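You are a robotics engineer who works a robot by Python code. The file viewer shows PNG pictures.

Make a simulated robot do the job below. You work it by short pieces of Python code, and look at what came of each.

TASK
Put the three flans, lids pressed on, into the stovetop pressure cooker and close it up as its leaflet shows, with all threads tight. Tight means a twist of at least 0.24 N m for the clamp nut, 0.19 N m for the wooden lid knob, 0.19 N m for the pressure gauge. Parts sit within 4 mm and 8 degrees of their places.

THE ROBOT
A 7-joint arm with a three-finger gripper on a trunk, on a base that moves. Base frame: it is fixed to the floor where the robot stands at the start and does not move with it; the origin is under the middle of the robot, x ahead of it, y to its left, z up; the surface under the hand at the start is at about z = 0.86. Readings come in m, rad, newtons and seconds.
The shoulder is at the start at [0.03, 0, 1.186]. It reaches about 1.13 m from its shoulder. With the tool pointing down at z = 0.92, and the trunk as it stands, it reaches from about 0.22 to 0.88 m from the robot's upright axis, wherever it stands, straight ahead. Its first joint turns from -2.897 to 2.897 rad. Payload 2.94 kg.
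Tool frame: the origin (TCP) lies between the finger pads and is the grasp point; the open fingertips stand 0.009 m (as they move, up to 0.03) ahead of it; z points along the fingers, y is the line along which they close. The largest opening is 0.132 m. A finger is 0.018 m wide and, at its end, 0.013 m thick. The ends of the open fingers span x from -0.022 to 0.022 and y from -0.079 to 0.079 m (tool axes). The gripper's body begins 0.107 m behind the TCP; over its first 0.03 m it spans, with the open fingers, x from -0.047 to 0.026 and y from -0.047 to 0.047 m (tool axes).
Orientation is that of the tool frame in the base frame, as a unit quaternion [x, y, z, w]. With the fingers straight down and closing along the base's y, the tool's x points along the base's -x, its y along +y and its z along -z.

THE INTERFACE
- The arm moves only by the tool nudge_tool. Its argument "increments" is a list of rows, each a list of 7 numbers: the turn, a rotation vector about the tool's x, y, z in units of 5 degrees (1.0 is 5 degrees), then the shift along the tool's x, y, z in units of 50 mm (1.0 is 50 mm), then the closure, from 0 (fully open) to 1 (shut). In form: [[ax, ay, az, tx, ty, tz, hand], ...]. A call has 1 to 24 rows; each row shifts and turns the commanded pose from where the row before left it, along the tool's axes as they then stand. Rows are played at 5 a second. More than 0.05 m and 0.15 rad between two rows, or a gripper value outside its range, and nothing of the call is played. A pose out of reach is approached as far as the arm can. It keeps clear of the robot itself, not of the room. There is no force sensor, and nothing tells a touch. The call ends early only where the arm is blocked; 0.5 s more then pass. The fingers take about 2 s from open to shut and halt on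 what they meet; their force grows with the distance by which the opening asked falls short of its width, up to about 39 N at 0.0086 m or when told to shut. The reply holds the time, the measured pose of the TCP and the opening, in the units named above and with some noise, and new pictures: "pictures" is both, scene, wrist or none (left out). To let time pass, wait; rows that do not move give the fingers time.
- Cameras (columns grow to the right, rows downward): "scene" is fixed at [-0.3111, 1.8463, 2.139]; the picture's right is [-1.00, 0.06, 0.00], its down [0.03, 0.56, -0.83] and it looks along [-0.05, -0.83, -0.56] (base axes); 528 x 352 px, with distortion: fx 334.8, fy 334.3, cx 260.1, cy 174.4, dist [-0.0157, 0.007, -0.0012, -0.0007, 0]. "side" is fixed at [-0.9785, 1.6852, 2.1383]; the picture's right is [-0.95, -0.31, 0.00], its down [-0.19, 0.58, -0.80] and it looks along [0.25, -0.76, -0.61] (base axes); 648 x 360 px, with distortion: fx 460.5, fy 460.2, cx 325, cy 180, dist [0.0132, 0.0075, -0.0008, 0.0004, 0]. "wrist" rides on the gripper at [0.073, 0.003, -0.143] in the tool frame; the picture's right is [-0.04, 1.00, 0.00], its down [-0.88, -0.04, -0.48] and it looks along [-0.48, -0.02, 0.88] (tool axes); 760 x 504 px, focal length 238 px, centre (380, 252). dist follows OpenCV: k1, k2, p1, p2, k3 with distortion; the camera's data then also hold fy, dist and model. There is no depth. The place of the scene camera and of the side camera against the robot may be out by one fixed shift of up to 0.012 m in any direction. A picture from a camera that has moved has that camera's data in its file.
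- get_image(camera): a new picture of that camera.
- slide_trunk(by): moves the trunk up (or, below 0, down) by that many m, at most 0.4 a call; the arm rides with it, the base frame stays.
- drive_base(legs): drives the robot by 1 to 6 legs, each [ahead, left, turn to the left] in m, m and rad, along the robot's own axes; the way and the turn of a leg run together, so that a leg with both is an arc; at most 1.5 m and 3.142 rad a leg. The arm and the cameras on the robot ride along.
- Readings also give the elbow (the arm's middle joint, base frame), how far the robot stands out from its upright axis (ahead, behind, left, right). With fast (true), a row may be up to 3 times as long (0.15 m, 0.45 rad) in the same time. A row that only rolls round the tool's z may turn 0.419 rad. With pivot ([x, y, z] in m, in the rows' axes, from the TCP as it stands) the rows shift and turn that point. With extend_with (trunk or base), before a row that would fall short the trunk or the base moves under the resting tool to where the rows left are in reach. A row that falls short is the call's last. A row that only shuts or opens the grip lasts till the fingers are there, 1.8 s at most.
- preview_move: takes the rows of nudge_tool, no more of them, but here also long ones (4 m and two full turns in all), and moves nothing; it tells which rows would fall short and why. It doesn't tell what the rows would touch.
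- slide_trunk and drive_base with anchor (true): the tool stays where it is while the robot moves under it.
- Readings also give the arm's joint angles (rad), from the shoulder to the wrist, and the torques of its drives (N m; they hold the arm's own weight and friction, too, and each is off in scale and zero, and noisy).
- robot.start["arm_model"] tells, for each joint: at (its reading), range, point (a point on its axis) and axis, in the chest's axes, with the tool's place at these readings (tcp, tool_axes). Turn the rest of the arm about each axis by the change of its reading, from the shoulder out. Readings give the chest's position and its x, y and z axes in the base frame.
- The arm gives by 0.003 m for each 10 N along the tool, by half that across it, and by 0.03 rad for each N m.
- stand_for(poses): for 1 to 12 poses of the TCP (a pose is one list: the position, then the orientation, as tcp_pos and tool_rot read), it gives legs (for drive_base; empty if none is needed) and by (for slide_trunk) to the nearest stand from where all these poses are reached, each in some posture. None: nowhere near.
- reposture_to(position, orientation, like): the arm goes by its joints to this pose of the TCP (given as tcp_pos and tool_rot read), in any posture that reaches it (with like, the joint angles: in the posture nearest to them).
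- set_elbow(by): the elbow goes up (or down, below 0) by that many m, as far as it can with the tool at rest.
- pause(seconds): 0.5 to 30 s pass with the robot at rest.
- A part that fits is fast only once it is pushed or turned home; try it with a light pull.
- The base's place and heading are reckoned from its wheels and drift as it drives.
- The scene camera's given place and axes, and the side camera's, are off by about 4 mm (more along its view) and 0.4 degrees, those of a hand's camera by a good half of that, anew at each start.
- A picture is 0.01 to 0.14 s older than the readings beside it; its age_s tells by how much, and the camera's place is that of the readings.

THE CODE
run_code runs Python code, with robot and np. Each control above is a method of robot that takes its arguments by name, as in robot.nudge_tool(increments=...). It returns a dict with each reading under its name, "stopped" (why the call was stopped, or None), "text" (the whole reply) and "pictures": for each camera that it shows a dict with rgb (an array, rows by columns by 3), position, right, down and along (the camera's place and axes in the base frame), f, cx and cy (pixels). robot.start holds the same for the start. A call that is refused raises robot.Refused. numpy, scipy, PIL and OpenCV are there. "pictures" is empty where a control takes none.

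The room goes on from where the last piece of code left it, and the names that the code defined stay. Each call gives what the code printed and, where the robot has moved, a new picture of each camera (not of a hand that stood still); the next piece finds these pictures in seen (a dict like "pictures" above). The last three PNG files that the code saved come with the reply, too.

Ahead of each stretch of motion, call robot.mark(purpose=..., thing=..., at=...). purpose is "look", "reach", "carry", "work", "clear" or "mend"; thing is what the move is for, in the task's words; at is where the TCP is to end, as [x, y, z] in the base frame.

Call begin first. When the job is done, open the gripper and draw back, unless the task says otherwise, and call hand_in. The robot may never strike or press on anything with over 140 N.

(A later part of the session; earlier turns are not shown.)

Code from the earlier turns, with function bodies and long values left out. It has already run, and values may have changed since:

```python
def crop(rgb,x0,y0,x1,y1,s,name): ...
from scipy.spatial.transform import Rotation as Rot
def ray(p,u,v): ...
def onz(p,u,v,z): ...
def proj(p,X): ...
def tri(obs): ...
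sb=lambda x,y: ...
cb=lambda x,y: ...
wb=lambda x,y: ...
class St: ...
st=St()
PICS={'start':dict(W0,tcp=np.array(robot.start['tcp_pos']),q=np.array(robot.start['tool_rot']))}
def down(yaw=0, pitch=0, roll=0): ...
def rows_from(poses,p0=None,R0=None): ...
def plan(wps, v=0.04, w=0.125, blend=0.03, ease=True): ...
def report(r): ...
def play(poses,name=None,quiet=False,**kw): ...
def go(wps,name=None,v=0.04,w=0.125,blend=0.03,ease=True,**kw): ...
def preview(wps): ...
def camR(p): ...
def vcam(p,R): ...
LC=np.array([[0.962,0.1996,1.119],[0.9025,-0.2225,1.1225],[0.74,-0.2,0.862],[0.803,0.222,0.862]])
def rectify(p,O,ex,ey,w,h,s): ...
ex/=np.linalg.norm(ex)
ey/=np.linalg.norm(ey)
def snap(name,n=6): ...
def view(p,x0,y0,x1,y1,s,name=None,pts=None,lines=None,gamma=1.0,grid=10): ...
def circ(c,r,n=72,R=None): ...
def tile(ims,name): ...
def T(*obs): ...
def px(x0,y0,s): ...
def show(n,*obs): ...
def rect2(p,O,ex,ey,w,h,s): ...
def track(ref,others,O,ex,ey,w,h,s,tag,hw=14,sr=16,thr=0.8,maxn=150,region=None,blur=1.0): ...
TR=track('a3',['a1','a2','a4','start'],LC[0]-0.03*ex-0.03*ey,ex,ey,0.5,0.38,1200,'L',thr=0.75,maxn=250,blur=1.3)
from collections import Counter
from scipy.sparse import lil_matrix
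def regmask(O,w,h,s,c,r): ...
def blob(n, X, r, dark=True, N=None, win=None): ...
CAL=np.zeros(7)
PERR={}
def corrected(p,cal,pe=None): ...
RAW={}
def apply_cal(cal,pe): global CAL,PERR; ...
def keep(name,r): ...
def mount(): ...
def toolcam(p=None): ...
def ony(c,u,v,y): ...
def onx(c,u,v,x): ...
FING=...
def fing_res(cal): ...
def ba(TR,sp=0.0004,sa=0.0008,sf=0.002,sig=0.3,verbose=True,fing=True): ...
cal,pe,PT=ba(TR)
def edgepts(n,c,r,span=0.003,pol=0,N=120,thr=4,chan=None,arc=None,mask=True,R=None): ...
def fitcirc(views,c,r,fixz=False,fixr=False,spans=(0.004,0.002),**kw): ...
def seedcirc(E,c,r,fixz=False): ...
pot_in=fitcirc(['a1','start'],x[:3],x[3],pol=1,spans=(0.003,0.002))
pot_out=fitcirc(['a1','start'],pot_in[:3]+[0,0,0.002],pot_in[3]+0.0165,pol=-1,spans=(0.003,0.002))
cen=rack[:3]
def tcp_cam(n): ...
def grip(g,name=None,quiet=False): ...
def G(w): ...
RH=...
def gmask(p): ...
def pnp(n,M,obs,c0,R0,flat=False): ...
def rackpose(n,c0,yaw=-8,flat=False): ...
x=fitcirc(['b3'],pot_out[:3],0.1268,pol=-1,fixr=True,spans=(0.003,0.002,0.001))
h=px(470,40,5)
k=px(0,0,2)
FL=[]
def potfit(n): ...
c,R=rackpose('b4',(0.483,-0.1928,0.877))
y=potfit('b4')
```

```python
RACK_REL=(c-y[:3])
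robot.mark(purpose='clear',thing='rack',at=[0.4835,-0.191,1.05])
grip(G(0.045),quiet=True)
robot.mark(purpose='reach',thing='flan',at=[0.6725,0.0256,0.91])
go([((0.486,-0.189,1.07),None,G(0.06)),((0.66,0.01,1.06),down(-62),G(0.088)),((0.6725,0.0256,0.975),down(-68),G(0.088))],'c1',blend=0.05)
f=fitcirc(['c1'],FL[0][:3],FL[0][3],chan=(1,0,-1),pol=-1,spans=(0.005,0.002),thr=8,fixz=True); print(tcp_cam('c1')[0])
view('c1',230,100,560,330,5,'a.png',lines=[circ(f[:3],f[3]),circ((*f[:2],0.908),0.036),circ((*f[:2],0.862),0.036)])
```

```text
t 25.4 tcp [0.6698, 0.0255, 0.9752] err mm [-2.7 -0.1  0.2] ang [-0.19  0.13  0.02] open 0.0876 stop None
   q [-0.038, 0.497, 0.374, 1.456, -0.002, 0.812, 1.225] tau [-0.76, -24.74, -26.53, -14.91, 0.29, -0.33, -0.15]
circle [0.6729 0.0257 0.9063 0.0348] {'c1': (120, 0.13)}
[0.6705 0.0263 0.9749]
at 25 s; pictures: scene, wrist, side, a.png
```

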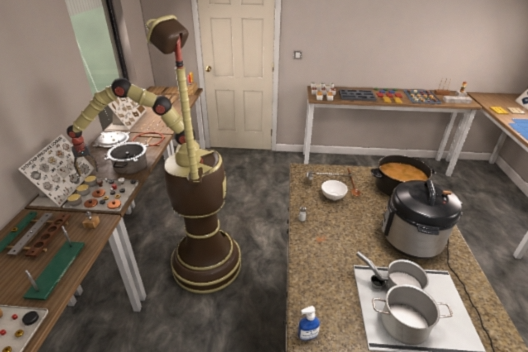

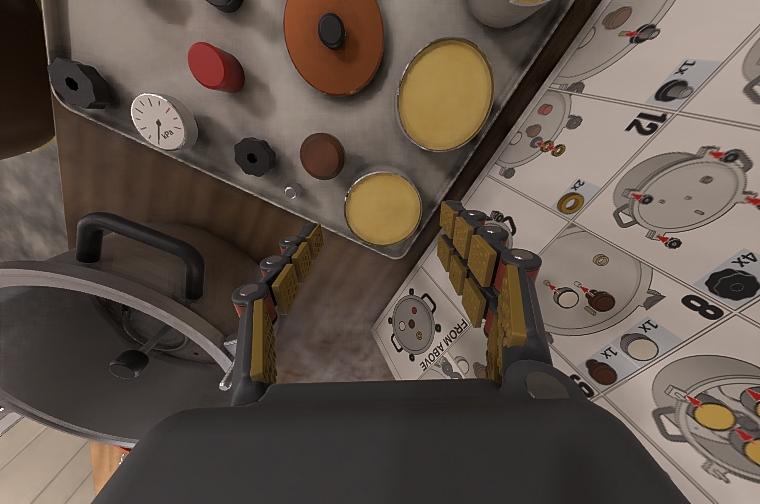

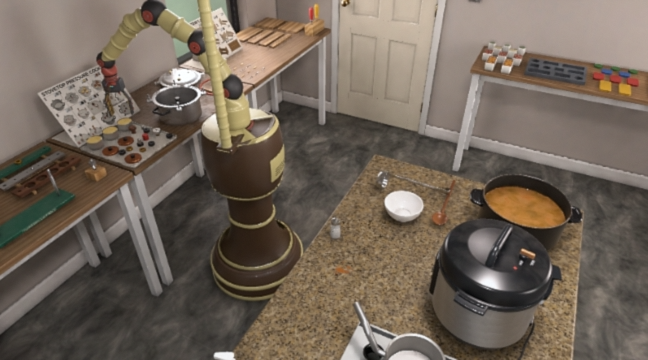

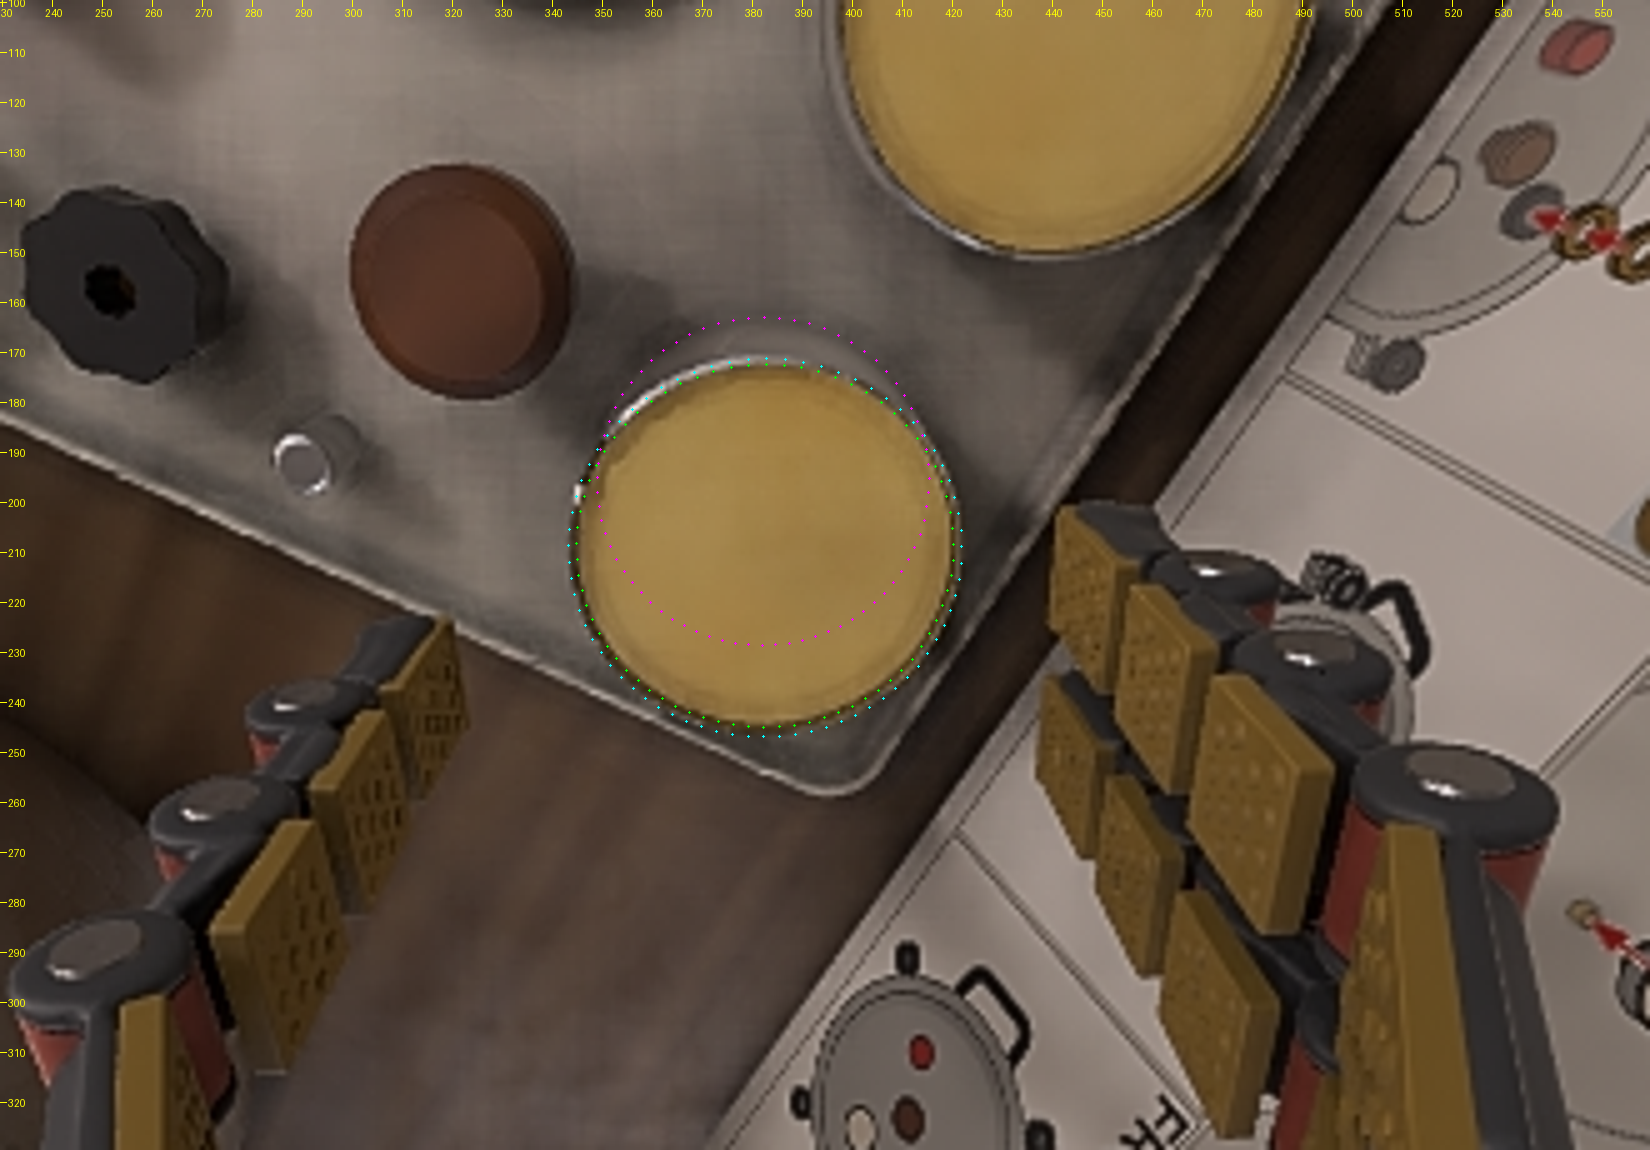

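```python
CT,CR,sd=mount(); print(CT,sd)
tc=toolcam(); m=px(230,100,5)
for n,uv,x in [('R tip',m(1058,508),0.022),('R tip outer',m(1157,507),0.022),('R kn1',m(1279,578),0.022),('R kn2',m(1390,665),0.022),('R kn3',m(1558,805),0.022),('L tip',m(451,620),0.009),('L kn3',m(12,985),0.009),('L kn2',m(150,825),0.009),('L kn1',m(246,712),0.009)]:
    print(n,onx(tc,*uv,x))
def sync(n):
    # take the hand's place from the picture n, so that moves to things seen in it are purely relative
    st.p=tcp_cam(n)[0].copy()
sync('c1')
go([((f[0],f[1],0.95),),((f[0],f[1],0.909),None,G(0.084))],v=0.025)
grip(G(0.066),'c2')
f2=fitcirc(['c2'],(f[0],f[1],0.9063),0.0348,chan=(1,0,-1),pol=-1,spans=(0.004,0.002),thr=8,fixz=True); print(tcp_cam('c2')[0])
view('c2',260,120,520,330,5,'a.png',lines=[circ(f2[:3],f2[3]),circ((*f2[:2],0.908),0.036),circ((*f2[:2],0.862),0.036)])
```

```text
[ 0.072   0.004  -0.1433] [0.0007 0.0009 0.001 ]
R tip [0.022  0.0425 0.0194]
R tip outer [0.022  0.0558 0.0183]
R kn1 [ 0.022   0.0612 -0.0108]
R kn2 [ 0.022   0.0623 -0.0357]
R kn3 [ 0.022   0.0627 -0.0625]
L tip [ 0.009  -0.0437  0.0181]
L kn3 [ 0.009  -0.0629 -0.0627]
L kn2 [ 0.009  -0.0627 -0.037 ]
L kn1 [ 0.009  -0.0626 -0.0105]
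t 26.6 tcp [0.6717, 0.024, 0.9086] err mm [-1.2 -1.7 -0.4] ang [-0.32 -0.06  0.02] open 0.0838 stop None
   q [-0.038, 0.579, 0.415, 1.428, -0.005, 0.71, 1.229] tau [-0.2, -25.86, -25.59, -13.5, 0.32, -0.43, -0.18]
t 27.9 tcp [0.6717, 0.0239, 0.9089] err mm [-1.2 -1.8 -0.1] ang [ 0.    0.   -0.08] open 0.0709 stop None
   q [-0.035, 0.583, 0.414, 1.424, 0.003, 0.716, 1.218] tau [-0.31, -24.85, -25.06, -13.88, 0.31, -0.42, -0.15]
circle [0.6728 0.0255 0.9063 0.035 ] {'c2': (62, 0.17)}
[0.6734 0.0245 0.9074]
at 28 s; pictures: scene, wrist, side, a.png
```

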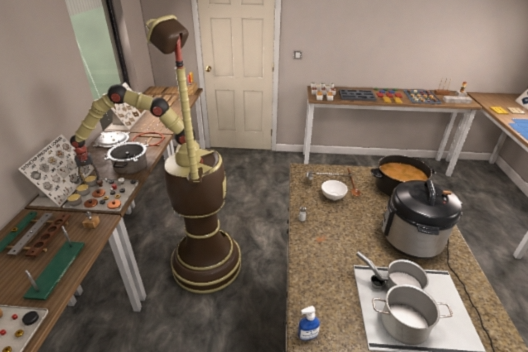

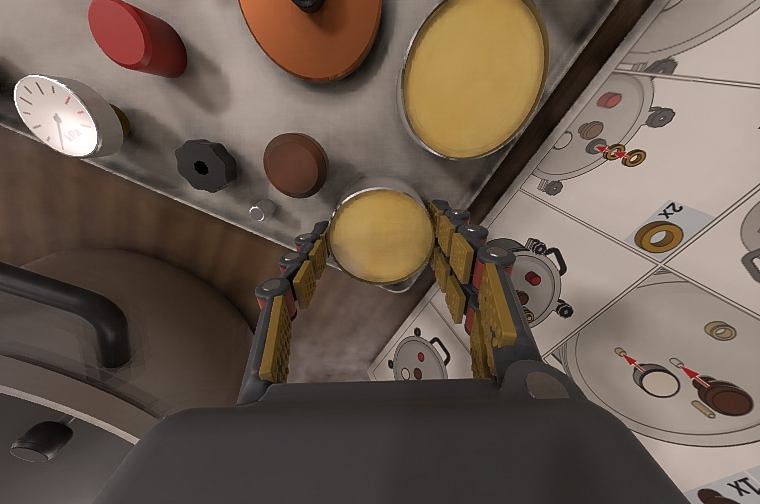

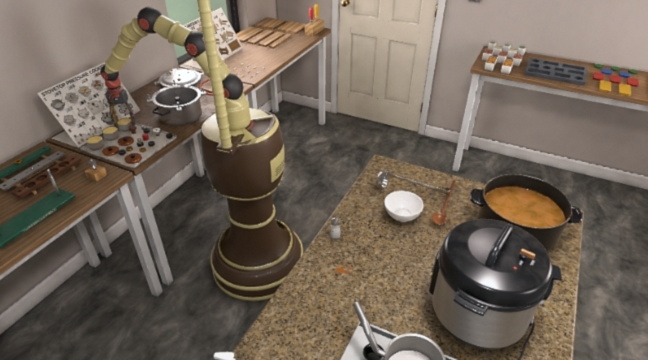

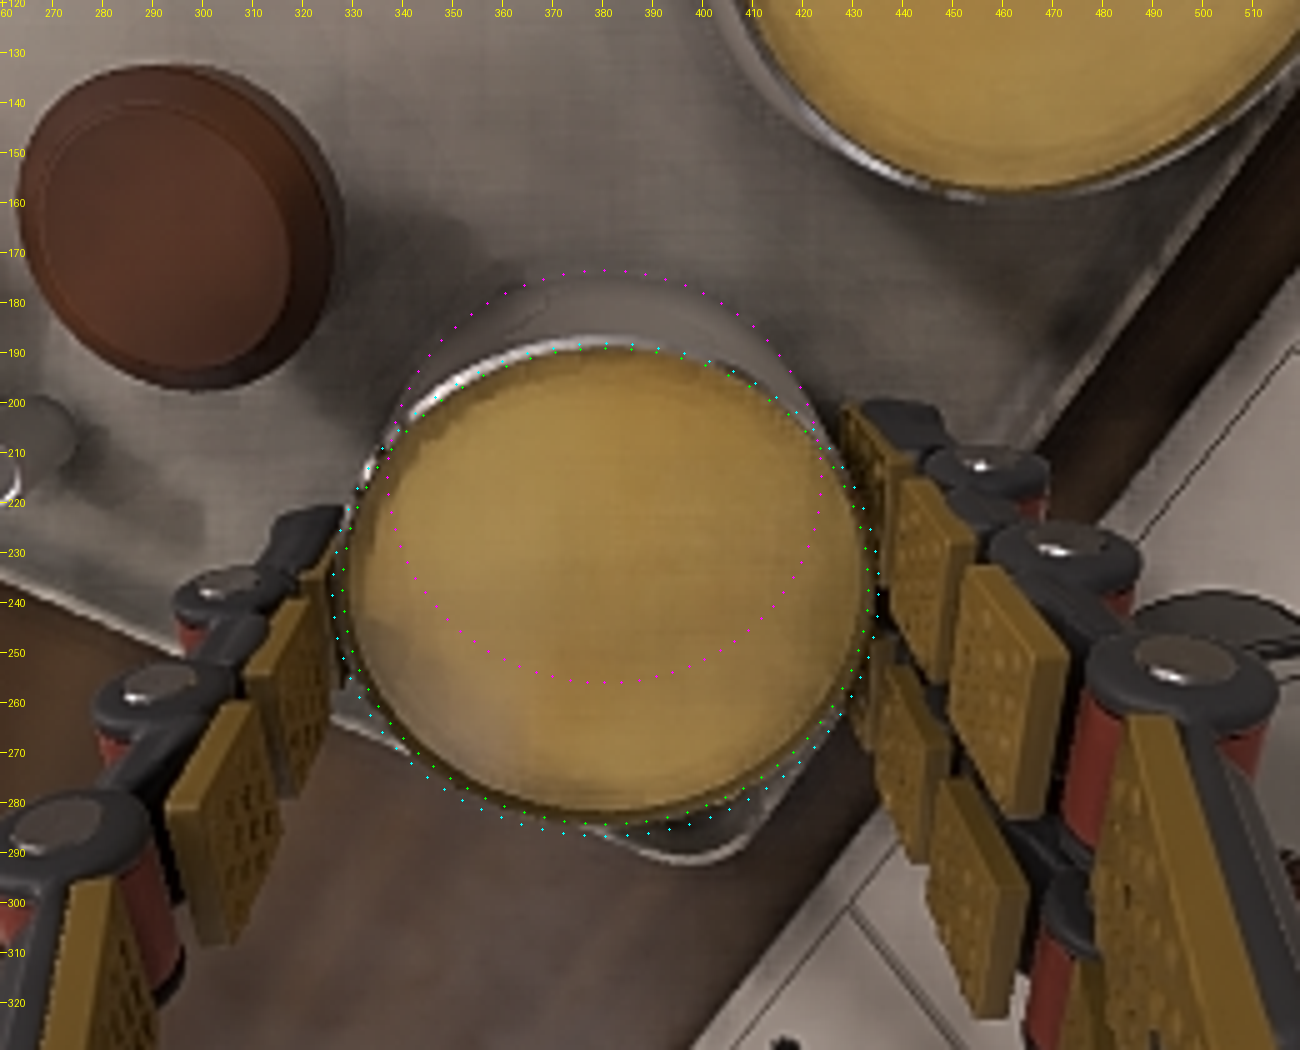

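```python
c2_,R2_=rackpose('b1',cen)
out=[]
for a in (120,-120):
    cc=c2_+R2_.apply([0.061*np.cos(np.radians(a)),0.061*np.sin(np.radians(a)),0.004])
    for r0,pol in ((0.0385,1),):
        x=fitcirc(['b1'],cc,r0,pol=pol,fixz=True,spans=(0.002,0.0012),thr=3); d=R2_.inv().apply(x[:3]-c2_); print(np.hypot(*d[:2]),np.degrees(np.arctan2(d[1],d[0])))
def inhand(n,X):
    p,R=tcp_cam(n); return R.inv().apply(np.array(X)-p)
FH=inhand('c2',(f2[0],f2[1],0.862)); print(FH)
RACKC=np.array([0.4828,-0.1926,0.8783]); RYAW=-7.6
def ring(c,yaw,a,r=0.061): return np.array(c)+r*np.array([np.cos(np.radians(yaw+a)),np.sin(np.radians(yaw+a)),0])
Rp=down(-1); tgt=ring(RACKC,RYAW,0)-Rp.apply(FH); print(tgt)
robot.mark(purpose='carry',thing='flan',at=tgt.tolist())
go([((0.6715,0.022,1.0),),((0.665,0.0,1.09),down(-58)),((tgt[0]+0.003,tgt[1]+0.005,1.09),Rp),((tgt[0],tgt[1],0.955),)],'c3',v=0.035,blend=0.045)
c,R=rackpose('c3',RACKC); print(tcp_cam('c3')[0]); y=potfit('c3')
```

```text
b1 pnp 8 [ 0.7953 -0.2938  0.8724] [-0.22 -0.28 -7.78] res 0.08
b1 pnp 9 [ 0.7953 -0.2938  0.8724] [-0.24 -0.32 -7.79] res 0.09
circle [ 0.7728 -0.2367  0.8761  0.0378] {'b1': (106, 0.12)}
0.06138935324553731 119.31248500592524
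circle [ 0.7584 -0.3427  0.8765  0.0379] {'b1': (117, 0.13)}
0.06127294035609621 -119.27636272066538
[ 0.0011 -0.0002  0.0454]
[ 0.5443 -0.2005  0.9237]
t 33.0 tcp [0.5454, -0.2008, 0.9539] err mm [ 1.1 -0.3 -1.1] ang [-0.12 -0.11 -0.15] open 0.0709 stop None
   q [0.374, 0.319, 0.492, 1.672, 0.0, 0.653, -0.354] tau [-0.3, -22.28, -24.77, -13.96, 0.32, -0.23, -0.23]
c3 pnp 12 [ 0.4827 -0.1927  0.8787] [-0.15 -0.5  -7.54] res 0.11
c3 pnp 12 [ 0.4827 -0.1927  0.8787] [-0.16 -0.5  -7.54] res 0.11
[ 0.5446 -0.2011  0.9542]
circle [ 0.4825 -0.1928  0.9795  0.11  ] {'c3': (58, 0.15)}
at 33 s; pictures: scene, wrist, side
```

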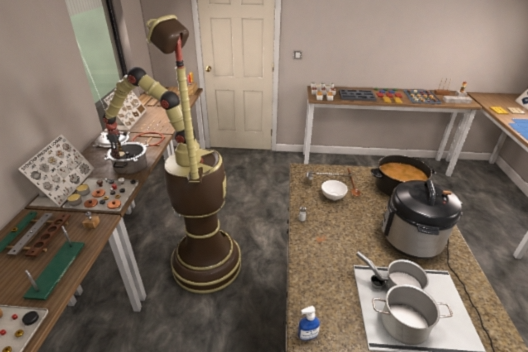

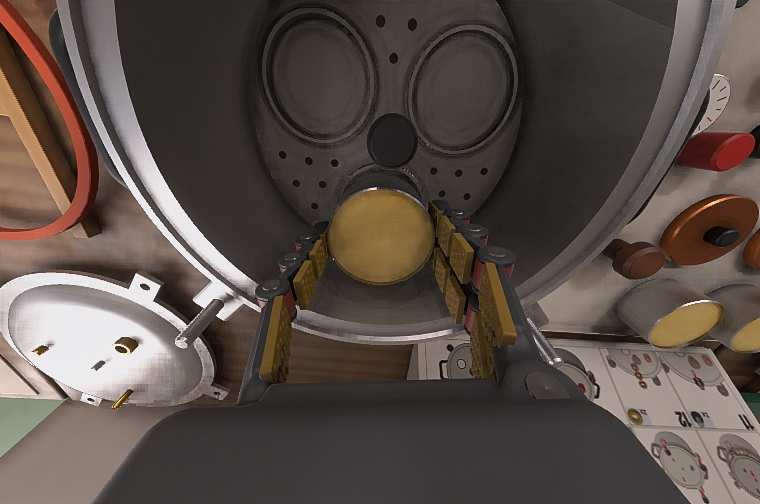

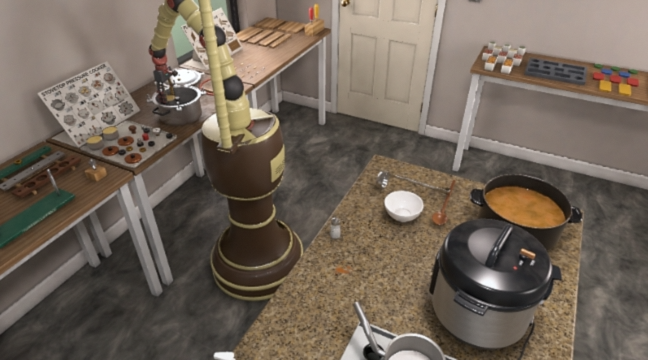

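```python
sync('c3'); tgt=ring(c,R.as_euler('xyz',degrees=True)[2],0,0.062)-st.R.apply(FH); print(tgt)
go([(tgt+[0,0,0.012],),(tgt-[0,0,0.0005],)],'c4',v=0.016,blend=0.005)
c,R=rackpose('c4',RACKC); p,Rt=tcp_cam('c4'); print(p, 'flan rel rack',R.inv().apply(p+Rt.apply(FH)-c))
view('c4',260,100,520,330,5,'a.png',gamma=0.7,lines=[circ(ring(c,-7.6,0,0.062)+[0,0,0.004],0.0378),circ(p+Rt.apply(FH),0.036)])
```

```text
[ 0.5452 -0.2007  0.9241]
t 34.1 tcp [0.5448, -0.2002, 0.9247] err mm [-0.4  0.5  1.1] ang [-0.12 -0.23 -0.15] open 0.0709 stop None
   q [0.374, 0.358, 0.517, 1.66, 0.0, 0.6, -0.354] tau [0.17, -21.94, -24.18, -13.34, 0.27, -0.33, -0.19]
c4 pnp 9 [ 0.4822 -0.1927  0.8786] [-0.09 -0.37 -7.48] res 0.13
c4 pnp 9 [ 0.4822 -0.1927  0.8786] [-0.08 -0.37 -7.48] res 0.14
[ 0.5441 -0.201   0.9244] flan rel rack [ 0.0615 -0.0005  0.    ]
at 34 s; pictures: scene, wrist, side, a.png
```

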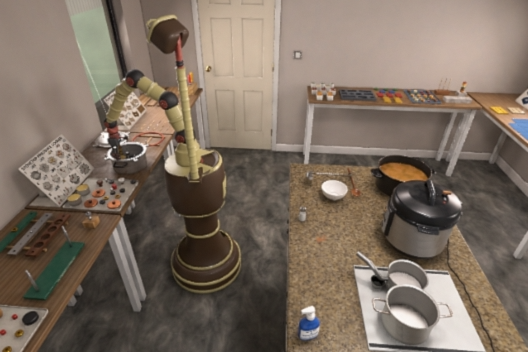

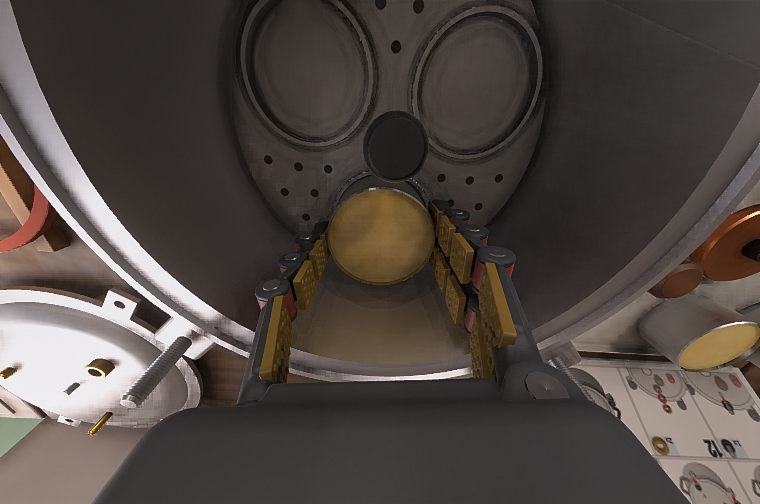

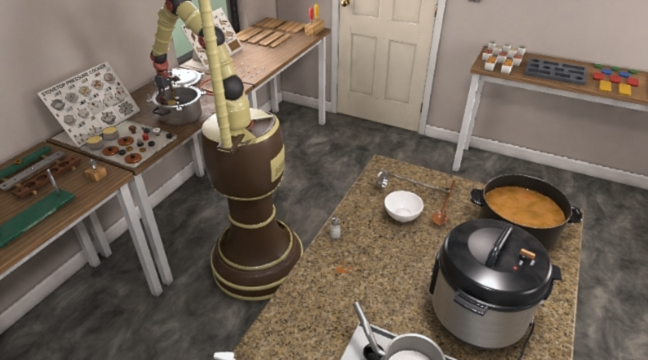

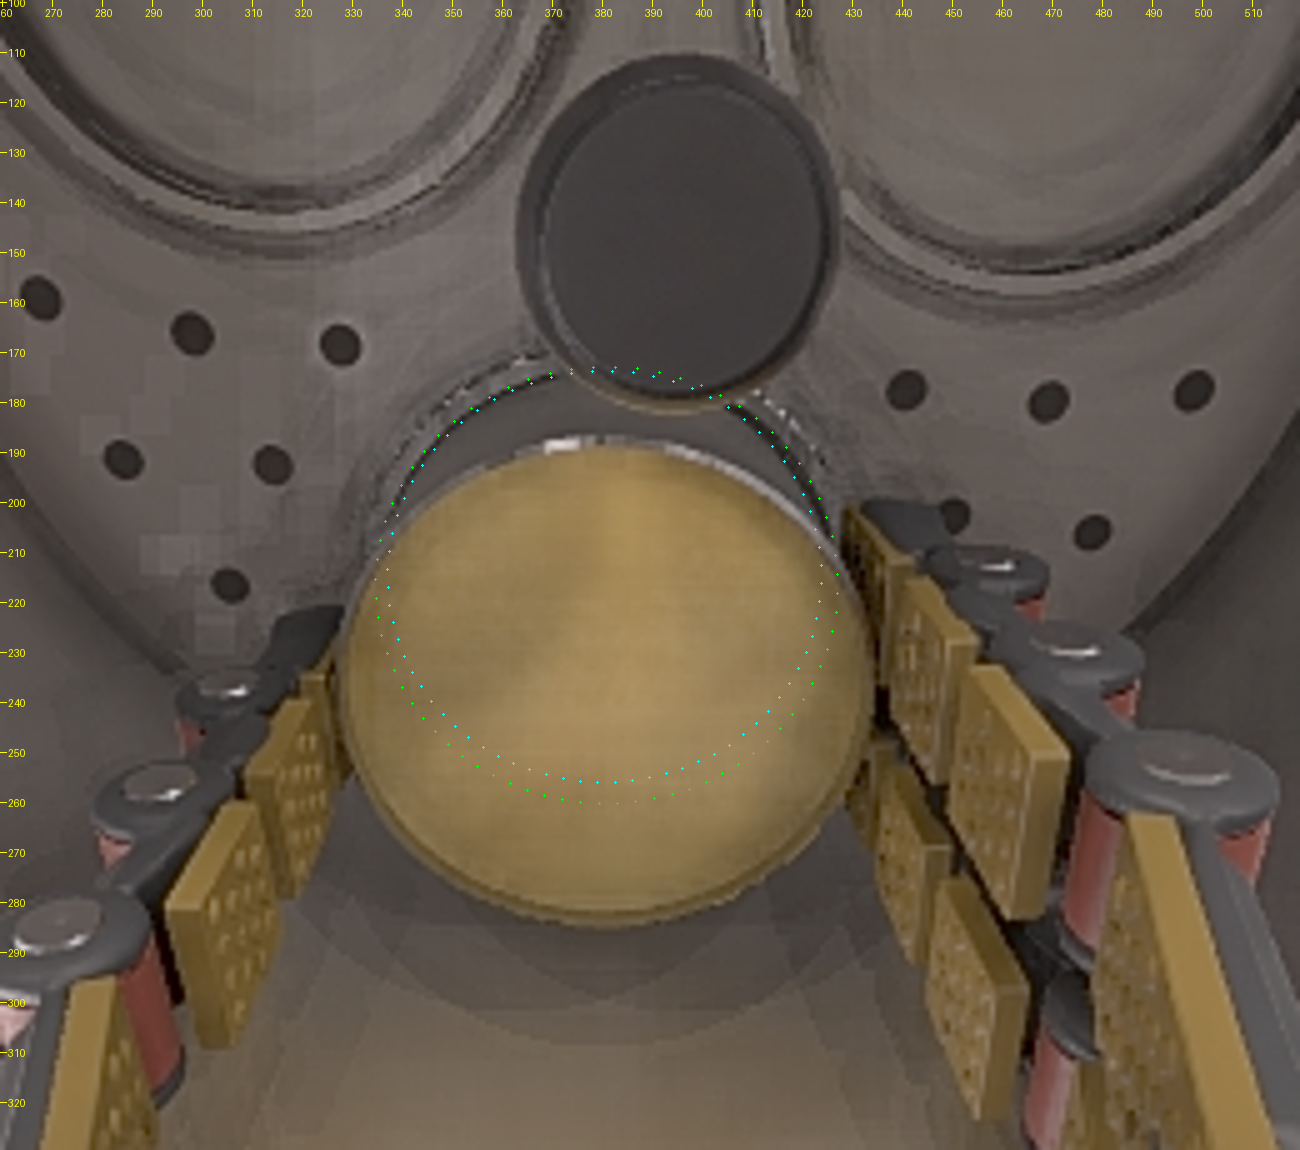

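```python
f=fitcirc(['c1','c2'],FL[1][:3],0.0348,chan=(1,0,-1),pol=-1,spans=(0.004,0.002),thr=8)
robot.mark(purpose='clear',thing='flan',at=[0.545,-0.2,1.06])
grip(G(0.081),quiet=True)
robot.mark(purpose='reach',thing='flan',at=[f[0],f[1],0.909])
p=st.p.copy()
go([((p[0],p[1],0.985),),((p[0]+0.003,p[1]+0.005,1.065),down(-5),G(0.083)),((f[0]-0.008,f[1]-0.02,1.05),down(-72),G(0.088)),((f[0],f[1],0.965),down(-78),G(0.088))],'d1',blend=0.04)
f=fitcirc(['d1'],(f[0],f[1],0.9063),0.0348,chan=(1,0,-1),pol=-1,spans=(0.005,0.002),thr=8,fixz=True); print(tcp_cam('d1')[0])
```

```text
circle [0.6872 0.1242 0.8992 0.0357] {'c1': (119, 0.22), 'c2': (87, 0.16)}
t 39.0 tcp [0.6864, 0.1266, 0.9661] err mm [-0.8  2.4  1.1] ang [ 0.11 -0.23  0.02] open 0.0882 stop None
   q [-0.188, 0.553, 0.387, 1.349, 0.003, 0.845, 1.548] tau [-0.17, -26.12, -26.58, -15.0, 0.32, -0.48, -0.17]
circle [0.6851 0.1247 0.9063 0.0343] {'d1': (120, 0.15)}
[0.6867 0.1284 0.9651]
at 39 s; pictures: scene, wrist, side
```

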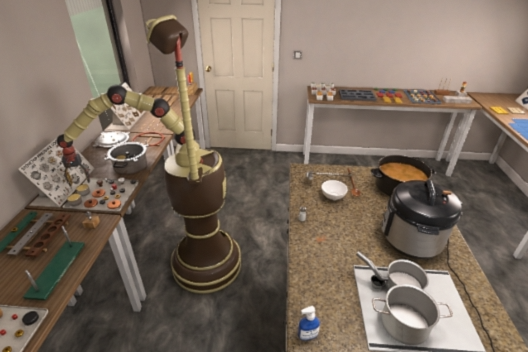

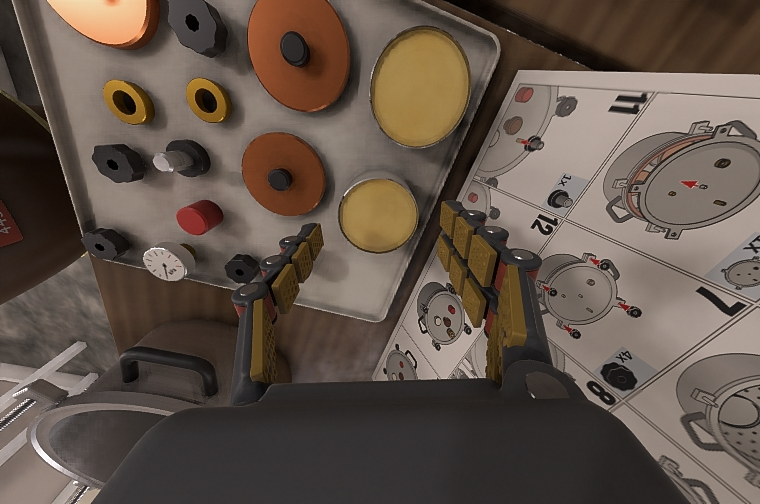

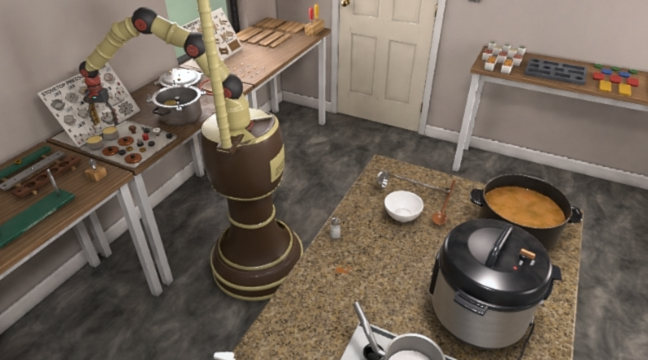

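```python
def pick_flan(n0,f,n1):
    sync(n0)
    go([((f[0],f[1],0.945),),((f[0],f[1],0.909),None,G(0.084))],v=0.025)
    grip(G(0.066),n1)
    p,_=tcp_cam(n1)
    f2=fitcirc([n1],(f[0],f[1],0.9063),0.0348,chan=(1,0,-1),pol=-1,spans=(0.004,0.002),thr=8,fixr=True)
    FH=inhand(n1,(f2[0],f2[1],f2[2]-0.0443)); print('in hand',FH); return FH
print('ref',inhand('c2',fitcirc(['c2'],(0.6728,0.0255,0.9063),0.0348,chan=(1,0,-1),pol=-1,spans=(0.004,0.002),thr=8,fixr=True)[:3]))
FH=pick_flan('d1',f,'d2')
assert 0.069<st.last['opening']<0.074
Rp=down(-121); tgt=ring(RACKC,RYAW,-120,0.062)-Rp.apply(FH); print(tgt)
robot.mark(purpose='carry',thing='flan',at=tgt.tolist())
p=st.p.copy()
go([((p[0]-0.002,p[1]-0.003,1.0),),((p[0]-0.02,p[1]-0.03,1.09),down(-83)),((tgt[0]+0.004,tgt[1]+0.006,1.09),Rp),((tgt[0],tgt[1],0.96),)],'d3',v=0.035,blend=0.045)
c,R=rackpose('d3',RACKC); print(tcp_cam('d3')[0]); y=potfit('d3')
```

```text
circle [0.6727 0.0259 0.9072 0.0348] {'c2': (62, 0.17)}
ref [ 0.0016 -0.0001  0.0002]
t 41.2 tcp [0.686, 0.1227, 0.9103] err mm [ 0.9 -2.   1.3] ang [-0.19  0.31 -0.07] open 0.084 stop None
   q [-0.183, 0.62, 0.421, 1.33, -0.002, 0.77, 1.546] tau [-0.46, -26.77, -26.06, -14.3, 0.29, -0.38, -0.16]
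t 42.5 tcp [0.6858, 0.1226, 0.9107] err mm [ 0.7 -2.1  1.7] ang [-0.31 -0.2  -0.23] open 0.0714 stop None
   q [-0.183, 0.614, 0.424, 1.333, -0.005, 0.761, 1.552] tau [-0.58, -25.14, -26.08, -14.0, 0.18, -0.48, -0.24]
circle [0.6866 0.1235 0.9094 0.0348] {'d2': (53, 0.11)}
in hand [ 0.0014 -0.0001  0.045 ]
[ 0.4443 -0.243   0.9233]
t 48.1 tcp [0.4435, -0.2476, 0.9609] err mm [-0.8 -4.6  0.9] ang [ 0.    0.   -0.08] open 0.0714 stop None
   q [0.543, 0.155, 0.585, 1.822, 0.002, 0.574, 1.569] tau [-0.56, -18.91, -23.21, -12.67, 0.3, -0.37, -0.19]
d3 pnp 11 [ 0.4796 -0.1904  0.8773] [-0.39  0.31 -7.55] res 0.11
d3 pnp 12 [ 0.4796 -0.1904  0.8773] [-0.37  0.28 -7.56] res 0.11
[ 0.4427 -0.2457  0.9592]
circle [ 0.4795 -0.1906  0.9782  0.11  ] {'d3': (56, 0.1)}
at 48 s; pictures: scene, wrist, side
```

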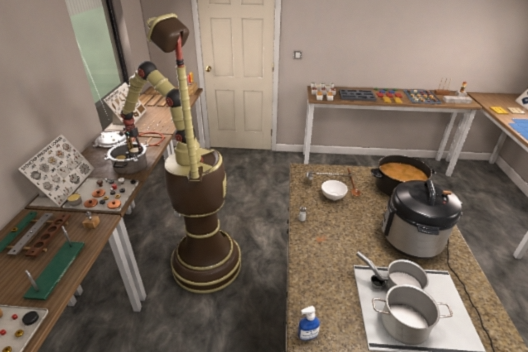

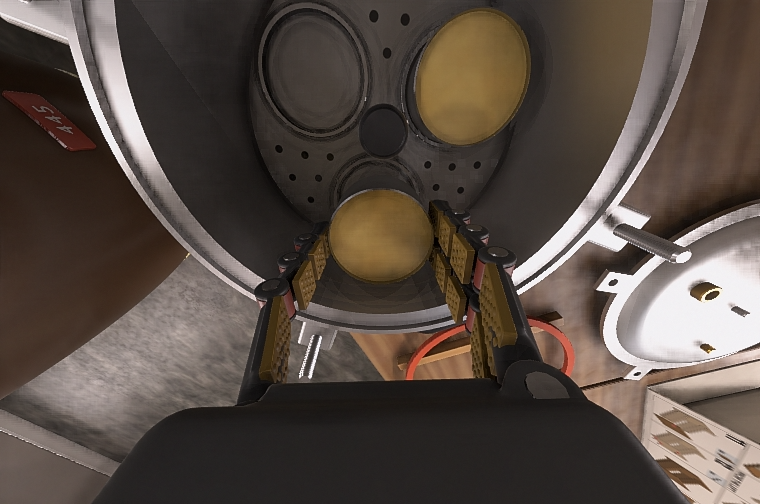

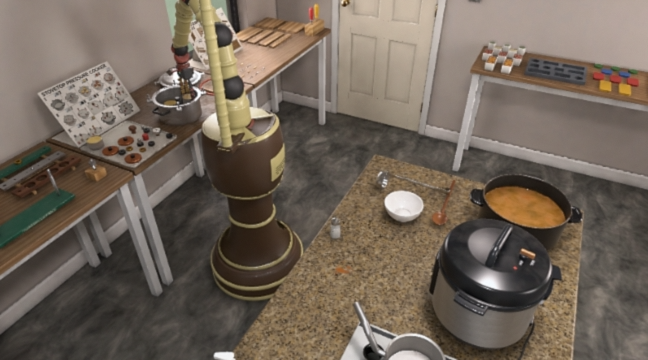

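```python
def add_blobs(tag,Xs,views,r,win,dark=True):
    for i,X in enumerate(Xs):
        old=TR.get(f'{tag}{i}',[]); have={o[0] for o in old}
        ob=old+[b for b in (blob(n,X,r,win=win,dark=dark) for n in views if n not in have) if b]
        if len(ob)>1: TR[f'{tag}{i}']=ob
def rack_obs(n,c,R,tag='P'):
    for i,m in enumerate(RH):
        b=blob(n,c+R.apply(m),0.003,win=0.0075)
        if b and np.abs(proj(PICS[n],c+R.apply(m))[0]-b[1:]).max()<0.5:
            POBS.setdefault(f'{tag}{i}',{})[n]=b
POBS={}
for n in ('c3','c4','d3'):
    c,R=rackpose(n,RACKC); rack_obs(n,c,R)
for k_,v in POBS.items():
    if len(v)>1: TR[k_]=list(v.values())
LP=np.array([v for k_,v in PT.items() if k_[0]=='L']); lm=np.median(LP,0); ok=np.ones(len(LP),bool)
for it in range(4):
    lm=LP[ok].mean(0); ln=np.linalg.svd(LP[ok]-lm)[2][2]; ok=np.abs((LP-lm)@ln)<max(0.001,0.004/(it+1))
ex2=np.cross([0,0,1],ln); ex2/=np.linalg.norm(ex2); ex2*=np.sign(ex2@ex); ey2=np.cross(ln,ex2); ey2*=np.sign(ey2@ey)
O2=LC[0]-ln*((LC[0]-lm)@ln)-0.03*ex2-0.03*ey2
for k_ in [k_ for k_ in TR if k_[0]=='L']: TR.pop(k_)
TR.update(track('a3',['a1','a2','a4','start','b1','b2','b3','c1','c2','d1','d2','c3'],O2,ex2,ey2,0.5,0.38,1200,'L',thr=0.8,maxn=110,blur=1.3,hw=12,sr=10))
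print(Counter(o[0] for v in TR.values() for o in v))
LH=[PT['H0'],PT['H1'],PT['H2'],PT['H2']+PT['H1']-PT['H0']]
add_blobs('H',LH,['a1','a2','a3','a4','start','b1','b2','b3','b4','c3','c4','d3'],0.0045,0.010)
print({k_:[o[0] for o in v] for k_,v in TR.items() if k_[0]=='H'})
cal,pe,PT=ba(TR,sp=0.0007,sa=0.0015)
```

```text
c3 pnp 12 [ 0.4827 -0.1927  0.8787] [-0.15 -0.5  -7.54] res 0.11
c3 pnp 12 [ 0.4827 -0.1927  0.8787] [-0.16 -0.5  -7.54] res 0.11
c4 pnp 9 [ 0.4822 -0.1927  0.8786] [-0.09 -0.37 -7.48] res 0.13
c4 pnp 9 [ 0.4822 -0.1927  0.8786] [-0.08 -0.37 -7.48] res 0.14
d3 pnp 11 [ 0.4796 -0.1904  0.8773] [-0.39  0.31 -7.55] res 0.11
d3 pnp 12 [ 0.4796 -0.1904  0.8773] [-0.37  0.28 -7.56] res 0.11
Counter({'a3': 110, 'a2': 92, 'a1': 79, 'a4': 55, 'b2': 38, 'c1': 33, 'c3': 32, 'start': 25, 'b3': 22, 'b1': 22, 'd1': 18, 'd2': 13, 'c2': 12, 'c4': 9, 'd3': 9})
{'H0': ['a4', 'start', 'a2', 'a3', 'b1'], 'H1': ['a4', 'start', 'a1', 'b2', 'b3', 'b4', 'c3', 'c4', 'd3'], 'H2': ['a4', 'start', 'a1', 'b1', 'b2', 'c3', 'c4'], 'H3': ['a1', 'b2', 'b3', 'b4', 'd3']}
rot deg [-0.087  0.328 -0.136] +- [0.059 0.052 0.059] t mm [-1.66  0.02  1.74] +- [0.31 0.58 0.83] f -0.0009 0.0011 fing [0.42 0.33 0.54]
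  a1 80 med px 0.04 [-0.04 -0.01  0.02] [-0.2   0.42  0.34]
  a2 92 med px 0.04 [-0.02  0.02  0.  ] [0.16 0.67 0.31]
  a3 110 med px 0.04 [-0.06  0.08 -0.01] [-0.25 -0.58  0.72]
  a4 55 med px 0.04 [-0.07 -0.02  0.04] [-0.36 -0.98 -1.48]
  b1 24 med px 0.04 [ 0.06 -0.    0.  ] [-0.15  0.4   0.04]
  b2 41 med px 0.03 [ 0.06  0.01 -0.02] [-0.2   0.18  0.39]
  b3 24 med px 0.04 [ 0.02 -0.02  0.05] [ 0.15 -0.32  0.34]
  b4 2 med px 0.07 [ 0.02 -0.02  0.06] [0.4  0.02 0.  ]
  c1 33 med px 0.05 [ 0.01  0.02 -0.02] [-0.3   0.02 -0.79]
  c2 12 med px 0.03 [-0.03  0.    0.05] [-0.24  0.6   0.52]
  c3 34 med px 0.03 [-0.02  0.03 -0.05] [ 0.01  0.39 -0.61]
  c4 11 med px 0.02 [-0.   -0.04 -0.05] [ 0.16  0.26 -0.13]
  d1 18 med px 0.05 [-0.05 -0.05  0.  ] [ 0.63 -0.77  0.23]
  d2 13 med px 0.04 [0.02 0.01 0.01] [-0.52  0.42 -0.16]
  d3 11 med px 0.04 [-0.05 -0.06 -0.09] [ 1.01 -0.85  0.32]
  start 25 med px 0.03 [0.06 0.02 0.01] [-0.29  0.14 -0.03]
at 48 s; pictures: none, as the robot has not moved
```

```python
apply_cal(cal,pe); CT,CR,sd=mount(); print(CT,sd)
def tcp_cam(n):
    p=RAW[n]; R=camR(p)@CR.T; pos=p['position']-R@CT
    if n in PERR:
        Q=Rot.from_rotvec(PERR[n][:3]).as_matrix(); R=Q@R; pos=p['position']+PERR[n][3:]-R@CT
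    return pos, Rot.from_matrix(R)
for n in ('c3','c4','d3'):
    c,R=rackpose(n,RACKC); print('   tcp',tcp_cam(n)[0],PICS[n]['tcp'])
rackpose('a4',cen); rackpose('a3',cen);
c,R=rackpose('d3',RACKC)
p,Rt=tcp_cam('d3')
f2=fitcirc(['d3'],p+Rt.apply([0.0014,0,0.0005]),0.0348,chan=(1,0,-1),pol=-1,spans=(0.003,0.002),thr=8,fixr=True)
FH=inhand('d3',f2[:3]-[0,0,0.0448]); print(FH)
print('flan rel rack',R.inv().apply(p+Rt.apply(FH)-c),'want',ring((0,0,0),0,-120,0.062))
```

```text
[ 0.0721  0.004  -0.143 ] [0.0008 0.001  0.001 ]
c3 pnp 12 [ 0.4821 -0.1914  0.8782] [-0.06 -0.41 -7.76] res 0.1
c3 pnp 12 [ 0.4821 -0.1914  0.8782] [-0.07 -0.42 -7.76] res 0.1
   tcp [ 0.5448 -0.2009  0.9538] [ 0.5454 -0.2008  0.9539]
c4 pnp 9 [ 0.4821 -0.1914  0.8785] [ 0.03 -0.37 -7.71] res 0.14
c4 pnp 9 [ 0.4821 -0.1914  0.8785] [ 0.02 -0.36 -7.71] res 0.14
   tcp [ 0.5446 -0.2009  0.9246] [ 0.5448 -0.2002  0.9247]
d3 pnp 11 [ 0.482  -0.1916  0.8777] [-0.44  0.11 -7.81] res 0.11
d3 pnp 12 [ 0.482  -0.1916  0.8777] [-0.43  0.1  -7.82] res 0.12
   tcp [ 0.4436 -0.2468  0.9598] [ 0.4435 -0.2476  0.9609]
a4 pnp 9 [ 0.7946 -0.2927  0.8726] [-0.02 -0.28 -8.03] res 0.07
a4 pnp 9 [ 0.7946 -0.2927  0.8726] [-0.03 -0.29 -8.03] res 0.07
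a3 pnp 16 [ 0.7951 -0.2938  0.8725] [ 0.78 -0.91 -7.91] res 8.6
a3 pnp 15 [ 0.7963 -0.2972  0.8697] [ 0.76 -1.51 -7.56] res 5.63
d3 pnp 11 [ 0.482  -0.1916  0.8777] [-0.44  0.11 -7.81] res 0.11
d3 pnp 12 [ 0.482  -0.1916  0.8777] [-0.43  0.1  -7.82] res 0.12
circle [ 0.445  -0.2457  0.958   0.0348] {'d3': (75, 0.14)}
[0.0017 0.0005 0.0467]
flan rel rack [-0.0294 -0.059   0.035 ] want [-0.031  -0.0537  0.    ]
at 48 s; pictures: none, as the robot has not moved
```

```python
from scipy.optimize._numdiff import approx_derivative, group_columns
from scipy.sparse import csc_matrix, identity
from scipy.sparse.linalg import spsolve
def corrected(p,cal,pe=None):
    M=camR(p); U,_,Vt=np.linalg.svd(M); M=U@Vt
    pos=p['position']+M@cal[3:6]; M=M@Rot.from_rotvec(cal[:3]).as_matrix()
    if pe is not None:
        M=Rot.from_rotvec(pe[:3]).as_matrix()@M; pos=pos+pe[3:6]
    return dict(p,position=pos,right=M[:,0],down=M[:,1],along=M[:,2],f=p['f']*(1+cal[6]),cx=p['cx']+cal[7]*237.5,cy=p['cy']+cal[8]*237.5)
CAL=np.r_[CAL,0,0][:9]
def align(X,M):
    a=X-X.mean(0); b=M-M.mean(0)
    th=np.arctan2((b[:,0]*a[:,1]-b[:,1]*a[:,0]).sum(),(b[:,0]*a[:,0]+b[:,1]*a[:,1]).sum()); Q=np.array([[np.cos(th),-np.sin(th),0],[np.sin(th),np.cos(th),0],[0,0,1]])
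    return a-b@Q.T, X.mean(0)-Q@M.mean(0), np.degrees(th)
def ba(TR,groups=(),sp=0.0006,sa=0.0008,sf=0.003,sc=0.004,sig=0.12,verbose=True,fing=True):
    NC=9
    names=sorted({o[0] for v in TR.values() for o in v}); keys=list(TR)
    X0=np.array([tri([(PICS[n],u,v) for n,u,v in TR[k]])[0] for k in keys])
    idx={n:[(i,o[1],o[2]) for i,k in enumerate(keys) for o in TR[k] if o[0]==n] for n in names}
    idx={n:(np.array([a[0] for a in v]),np.array([a[1:] for a in v])) for n,v in idx.items()}
    gi=[(np.array([keys.index(k) for k in g if k in TR]),np.array([g[k] for k in g if k in TR])) for g in groups]
    nv=len(names); P0=NC+6*nv
    def res(x):
        cal=x[:NC]; pe=x[NC:P0].reshape(nv,6); X=x[P0:].reshape(-1,3); out=[]
        for j,n in enumerate(names):
            r=(proj(corrected(RAW[n],cal,pe[j]),X[idx[n][0]])-idx[n][1]).ravel()/sig
            out.append(np.sign(r)*np.sqrt(np.log1p(r*r)))
        out+= [cal/np.array([.004]*3+[.0025]*3+[sf,sc,sc]),(pe/np.array([sa]*3+[sp]*3)).ravel(),fing_res(cal)*(1 if fing else 1e-3)]
        for ii,M in gi: out.append(align(X[ii],M)[0].ravel()/5e-5)
        return np.concatenate(out)
    x=np.r_[CAL,np.concatenate([PERR.get(n,np.zeros(6)) for n in names]),X0.ravel()]
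    m=len(res(x)); S=lil_matrix((m,len(x)),dtype=int); r0=0
    for j,n in enumerate(names):
        for i in idx[n][0]:
            S[r0:r0+2,:NC]=1; S[r0:r0+2,NC+6*j:NC+6+6*j]=1; S[r0:r0+2,P0+3*i:P0+3+3*i]=1; r0+=2
    for i in range(P0): S[r0+i,i]=1
    r0+=P0; S[r0:r0+len(FING),:NC]=1; r0+=len(FING)
    for ii,M in gi:
        for i in ii: S[r0:r0+3*len(ii),P0+3*i:P0+3*i+3]=1
        r0+=3*len(ii)
    S=csc_matrix(S); Gc=group_columns(S)
    for it in range(40):
        r=res(x); J=approx_derivative(res,x,method='2-point',sparsity=(S,Gc),abs_step=1e-8)
        H=(J.T@J).tocsc(); dx=spsolve(H+1e-3*identity(len(x)),-J.T@r); a=1.
        while (res(x+a*dx)**2).sum()>(r**2).sum() and a>1e-3: a/=2
        x=x+a*dx
        if np.abs(a*dx[:NC]).max()<2e-6 and it>3: break
    cal=x[:NC]; pe=x[NC:P0].reshape(nv,6); X=x[P0:].reshape(-1,3)
    sd=np.sqrt(np.diag(np.linalg.inv(H.toarray()+1e-3*np.eye(len(x))))[:NC])
    print('it',it,'cost',(r**2).sum().round(1),'rot deg',np.degrees(cal[:3]).round(3),'+-',np.degrees(sd[:3]).round(3),'t mm',(cal[3:6]*1e3).round(2),'+-',(sd[3:6]*1e3).round(2),'f',cal[6].round(4),sd[6].round(4),'c px',(cal[7:]*237.5).round(2),(sd[7:]*237.5).round(2),'fing',(fing_res(cal)*0.6).round(2))
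    for ii,M in gi: e,c_,th=align(X[ii],M); print('  group',c_,round(th,2),np.abs(e).max().round(5))
    if verbose:
        for j,n in enumerate(names):
            e=proj(corrected(RAW[n],cal,pe[j]),X[idx[n][0]])-idx[n][1]
            print(' ',n,len(e),'med px',np.median(np.abs(e)).round(2),np.degrees(pe[j,:3]).round(2),(pe[j,3:]*1e3).round(2))
    return cal,dict(zip(names,pe)),dict(zip(keys,X))
cR,RR=rackpose('a4',cen,flat=True)
GR={}
for k_ in [k_ for k_ in TR if k_[0]=='R']:
    GR[k_]=RH[np.argmin(np.linalg.norm(cR+RR.apply(RH)-PT[k_],axis=1))]
GP={f'P{i}':m for i,m in enumerate(RH)}
GH={f'H{i}':0.142*np.array([np.cos(a),np.sin(a),0]) for i,a in enumerate(np.radians([45,135,-45,-135]))}
print([PT[k_] for k_ in GH])
GROUPS=[GR,GP]
cal,pe,PT=ba(TR,GROUPS)
print(align(np.array([PT[k_] for k_ in GH]),np.array(list(GH.values()))))
```

```text
a4 pnp 9 [ 0.7946 -0.2926  0.874 ] [ 0.    0.   -8.03] res 0.29
a4 pnp 9 [ 0.7946 -0.2926  0.874 ] [ 0.    0.   -8.03] res 0.29
[array([ 0.8193, -0.4651,  0.8805]), array([ 0.6187, -0.4689,  0.8798]), array([ 0.8233, -0.6662,  0.8802]), array([ 0.6234, -0.6716,  0.879 ])]
it 15 cost 381.7 rot deg [-0.032  0.303 -0.136] +- [0.033 0.032 0.036] t mm [-1.84 -0.47  1.55] +- [0.26 0.47 0.64] f 0.0001 0.0007 c px [-0.49 -0.52] [0.14 0.1 ] fing [0.58 0.46 0.72]
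  group [ 0.7946 -0.292   0.8725] -7.95 3e-05
  group [ 0.4822 -0.1913  0.8784] -7.72 2e-05
  a1 80 med px 0.04 [-0.05 -0.01  0.02] [-0.29  0.28  0.08]
  a2 92 med px 0.02 [ 0.01 -0.01  0.01] [0.19 0.53 0.05]
  a3 110 med px 0.03 [-0.04  0.08  0.01] [-0.1  -0.68  0.55]
  a4 55 med px 0.03 [-0.06 -0.02  0.06] [-0.29 -0.72 -1.61]
  b1 24 med px 0.04 [ 0.06 -0.    0.02] [-0.03  0.73 -0.03]
  b2 41 med px 0.03 [ 0.07  0.02 -0.03] [-0.39  0.1   0.47]
  b3 24 med px 0.03 [ 0.03 -0.01  0.05] [ 0.04 -0.32  0.66]
  b4 2 med px 0.03 [ 0.01 -0.02  0.03] [0.64 0.13 0.15]
  c1 33 med px 0.03 [ 0.    0.01 -0.07] [-0.39  0.02 -0.89]
  c2 12 med px 0.02 [-0.05  0.01  0.03] [-0.24  0.55  0.54]
  c3 34 med px 0.02 [-0.02  0.03 -0.02] [ 0.23  0.36 -0.5 ]
  c4 11 med px 0.03 [-0.04 -0.05 -0.05] [ 0.41  0.45 -0.37]
  d1 18 med px 0.03 [-0.02 -0.02 -0.03] [ 0.56 -0.91  0.37]
  d2 13 med px 0.03 [ 0.02  0.   -0.01] [-0.65  0.3  -0.12]
  d3 11 med px 0.04 [-0.   -0.01  0.  ] [ 1.09 -0.83  0.7 ]
  start 25 med px 0.04 [ 0.06  0.02 -0.  ] [-0.77  0.01 -0.03]
(array([[ 0.0014,  0.0014,  0.002 ],
       [ 0.0015, -0.003 ,  0.0018],
       [ 0.0059,  0.0015,  0.002 ],
       [-0.0088,  0.0001, -0.0057]]), array([ 0.7172, -0.566 ,  0.8783]), np.float64(-0.17196297576601338))
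at 48 s; pictures: none, as the robot has not moved
```

```python
TR.pop('H3',None)
def corrected(p,cal,pe=None):
    M=camR(p); U,_,Vt=np.linalg.svd(M); M=U@Vt
    pos=p['position']+M@cal[3:6]; M=M@Rot.from_rotvec(cal[:3]).as_matrix()
    if pe is not None:
        M=Rot.from_rotvec(pe[:3]).as_matrix()@M; pos=pos+pe[3:6]
    return dict(p,position=pos,right=M[:,0],down=M[:,1],along=M[:,2],f=237.5*(1+cal[6]),cx=379.5,cy=251.5)
CAL=cal.copy(); CAL[7:]=0; PERR=pe
cal,pe,PT=ba(TR,GROUPS,verbose=False,sf=0.0003,fing=False); apply_cal(cal,pe)
for n in ('c3','c4','d3'):
    c,R=rackpose(n,RACKC); print('   tcp',tcp_cam(n)[0],PICS[n]['tcp'])
RACKC=c.copy(); RYAW=-7.7
p,Rt=tcp_cam('d3')
f2=fitcirc(['d3'],p+Rt.apply([0.0014,0,0.0005]),0.0348,chan=(1,0,-1),pol=-1,spans=(0.003,0.002),thr=8,fixz=True)
FH=inhand('d3',f2[:3]-[0,0,0.0448]); print(FH)
print('flan rel rack',R.inv().apply(p+Rt.apply(FH)-c),'want',ring((0,0,0),0,-120,0.062))
print(inhand('c2',fitcirc(['c2'],(0.6728,0.0255,0.9063),0.0348,chan=(1,0,-1),pol=-1,spans=(0.004,0.002),thr=8,fixz=True)[:3]),tcp_cam('c2')[0],tcp_cam('d2')[0],tcp_cam('c4')[0])
```

```text
it 15 cost 322.1 rot deg [-0.039  0.291 -0.129] +- [0.03  0.03  0.036] t mm [-1.39 -0.66  1.76] +- [0.31 0.46 0.62] f 0.0 0.0003 c px [0. 0.] [0.95 0.95] fing [1.   0.89 1.14]
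  group [ 0.7947 -0.2917  0.8723] -7.97 3e-05
  group [ 0.4823 -0.191   0.8781] -7.73 2e-05
c3 pnp 12 [ 0.4823 -0.191   0.8781] [ 0.   -0.21 -7.73] res 0.08
c3 pnp 12 [ 0.4823 -0.191   0.8781] [-0.01 -0.22 -7.74] res 0.08
   tcp [ 0.5452 -0.201   0.9539] [ 0.5454 -0.2008  0.9539]
c4 pnp 9 [ 0.4823 -0.191   0.8781] [ 0.02 -0.12 -7.71] res 0.11
c4 pnp 9 [ 0.4823 -0.191   0.8781] [ 0.02 -0.13 -7.71] res 0.11
   tcp [ 0.545  -0.2009  0.9244] [ 0.5448 -0.2002  0.9247]
d3 pnp 11 [ 0.4823 -0.191   0.8779] [-0.22  0.03 -7.73] res 0.07
d3 pnp 12 [ 0.4823 -0.191   0.8779] [-0.21  0.02 -7.73] res 0.08
   tcp [ 0.4434 -0.2463  0.9602] [ 0.4435 -0.2476  0.9609]
circle [ 0.4458 -0.2445  0.9597  0.0344] {'d3': (75, 0.14)}
[0.0028 0.0011 0.0453]
flan rel rack [-0.0289 -0.0581  0.0367] want [-0.031  -0.0537  0.    ]
circle [0.6733 0.027  0.9063 0.0351] {'c2': (62, 0.17)}
[0.0019 0.0011 0.002 ] [0.673  0.0248 0.9083] [0.686  0.1225 0.9102] [ 0.545  -0.2009  0.9244]
at 48 s; pictures: none, as the robot has not moved
```

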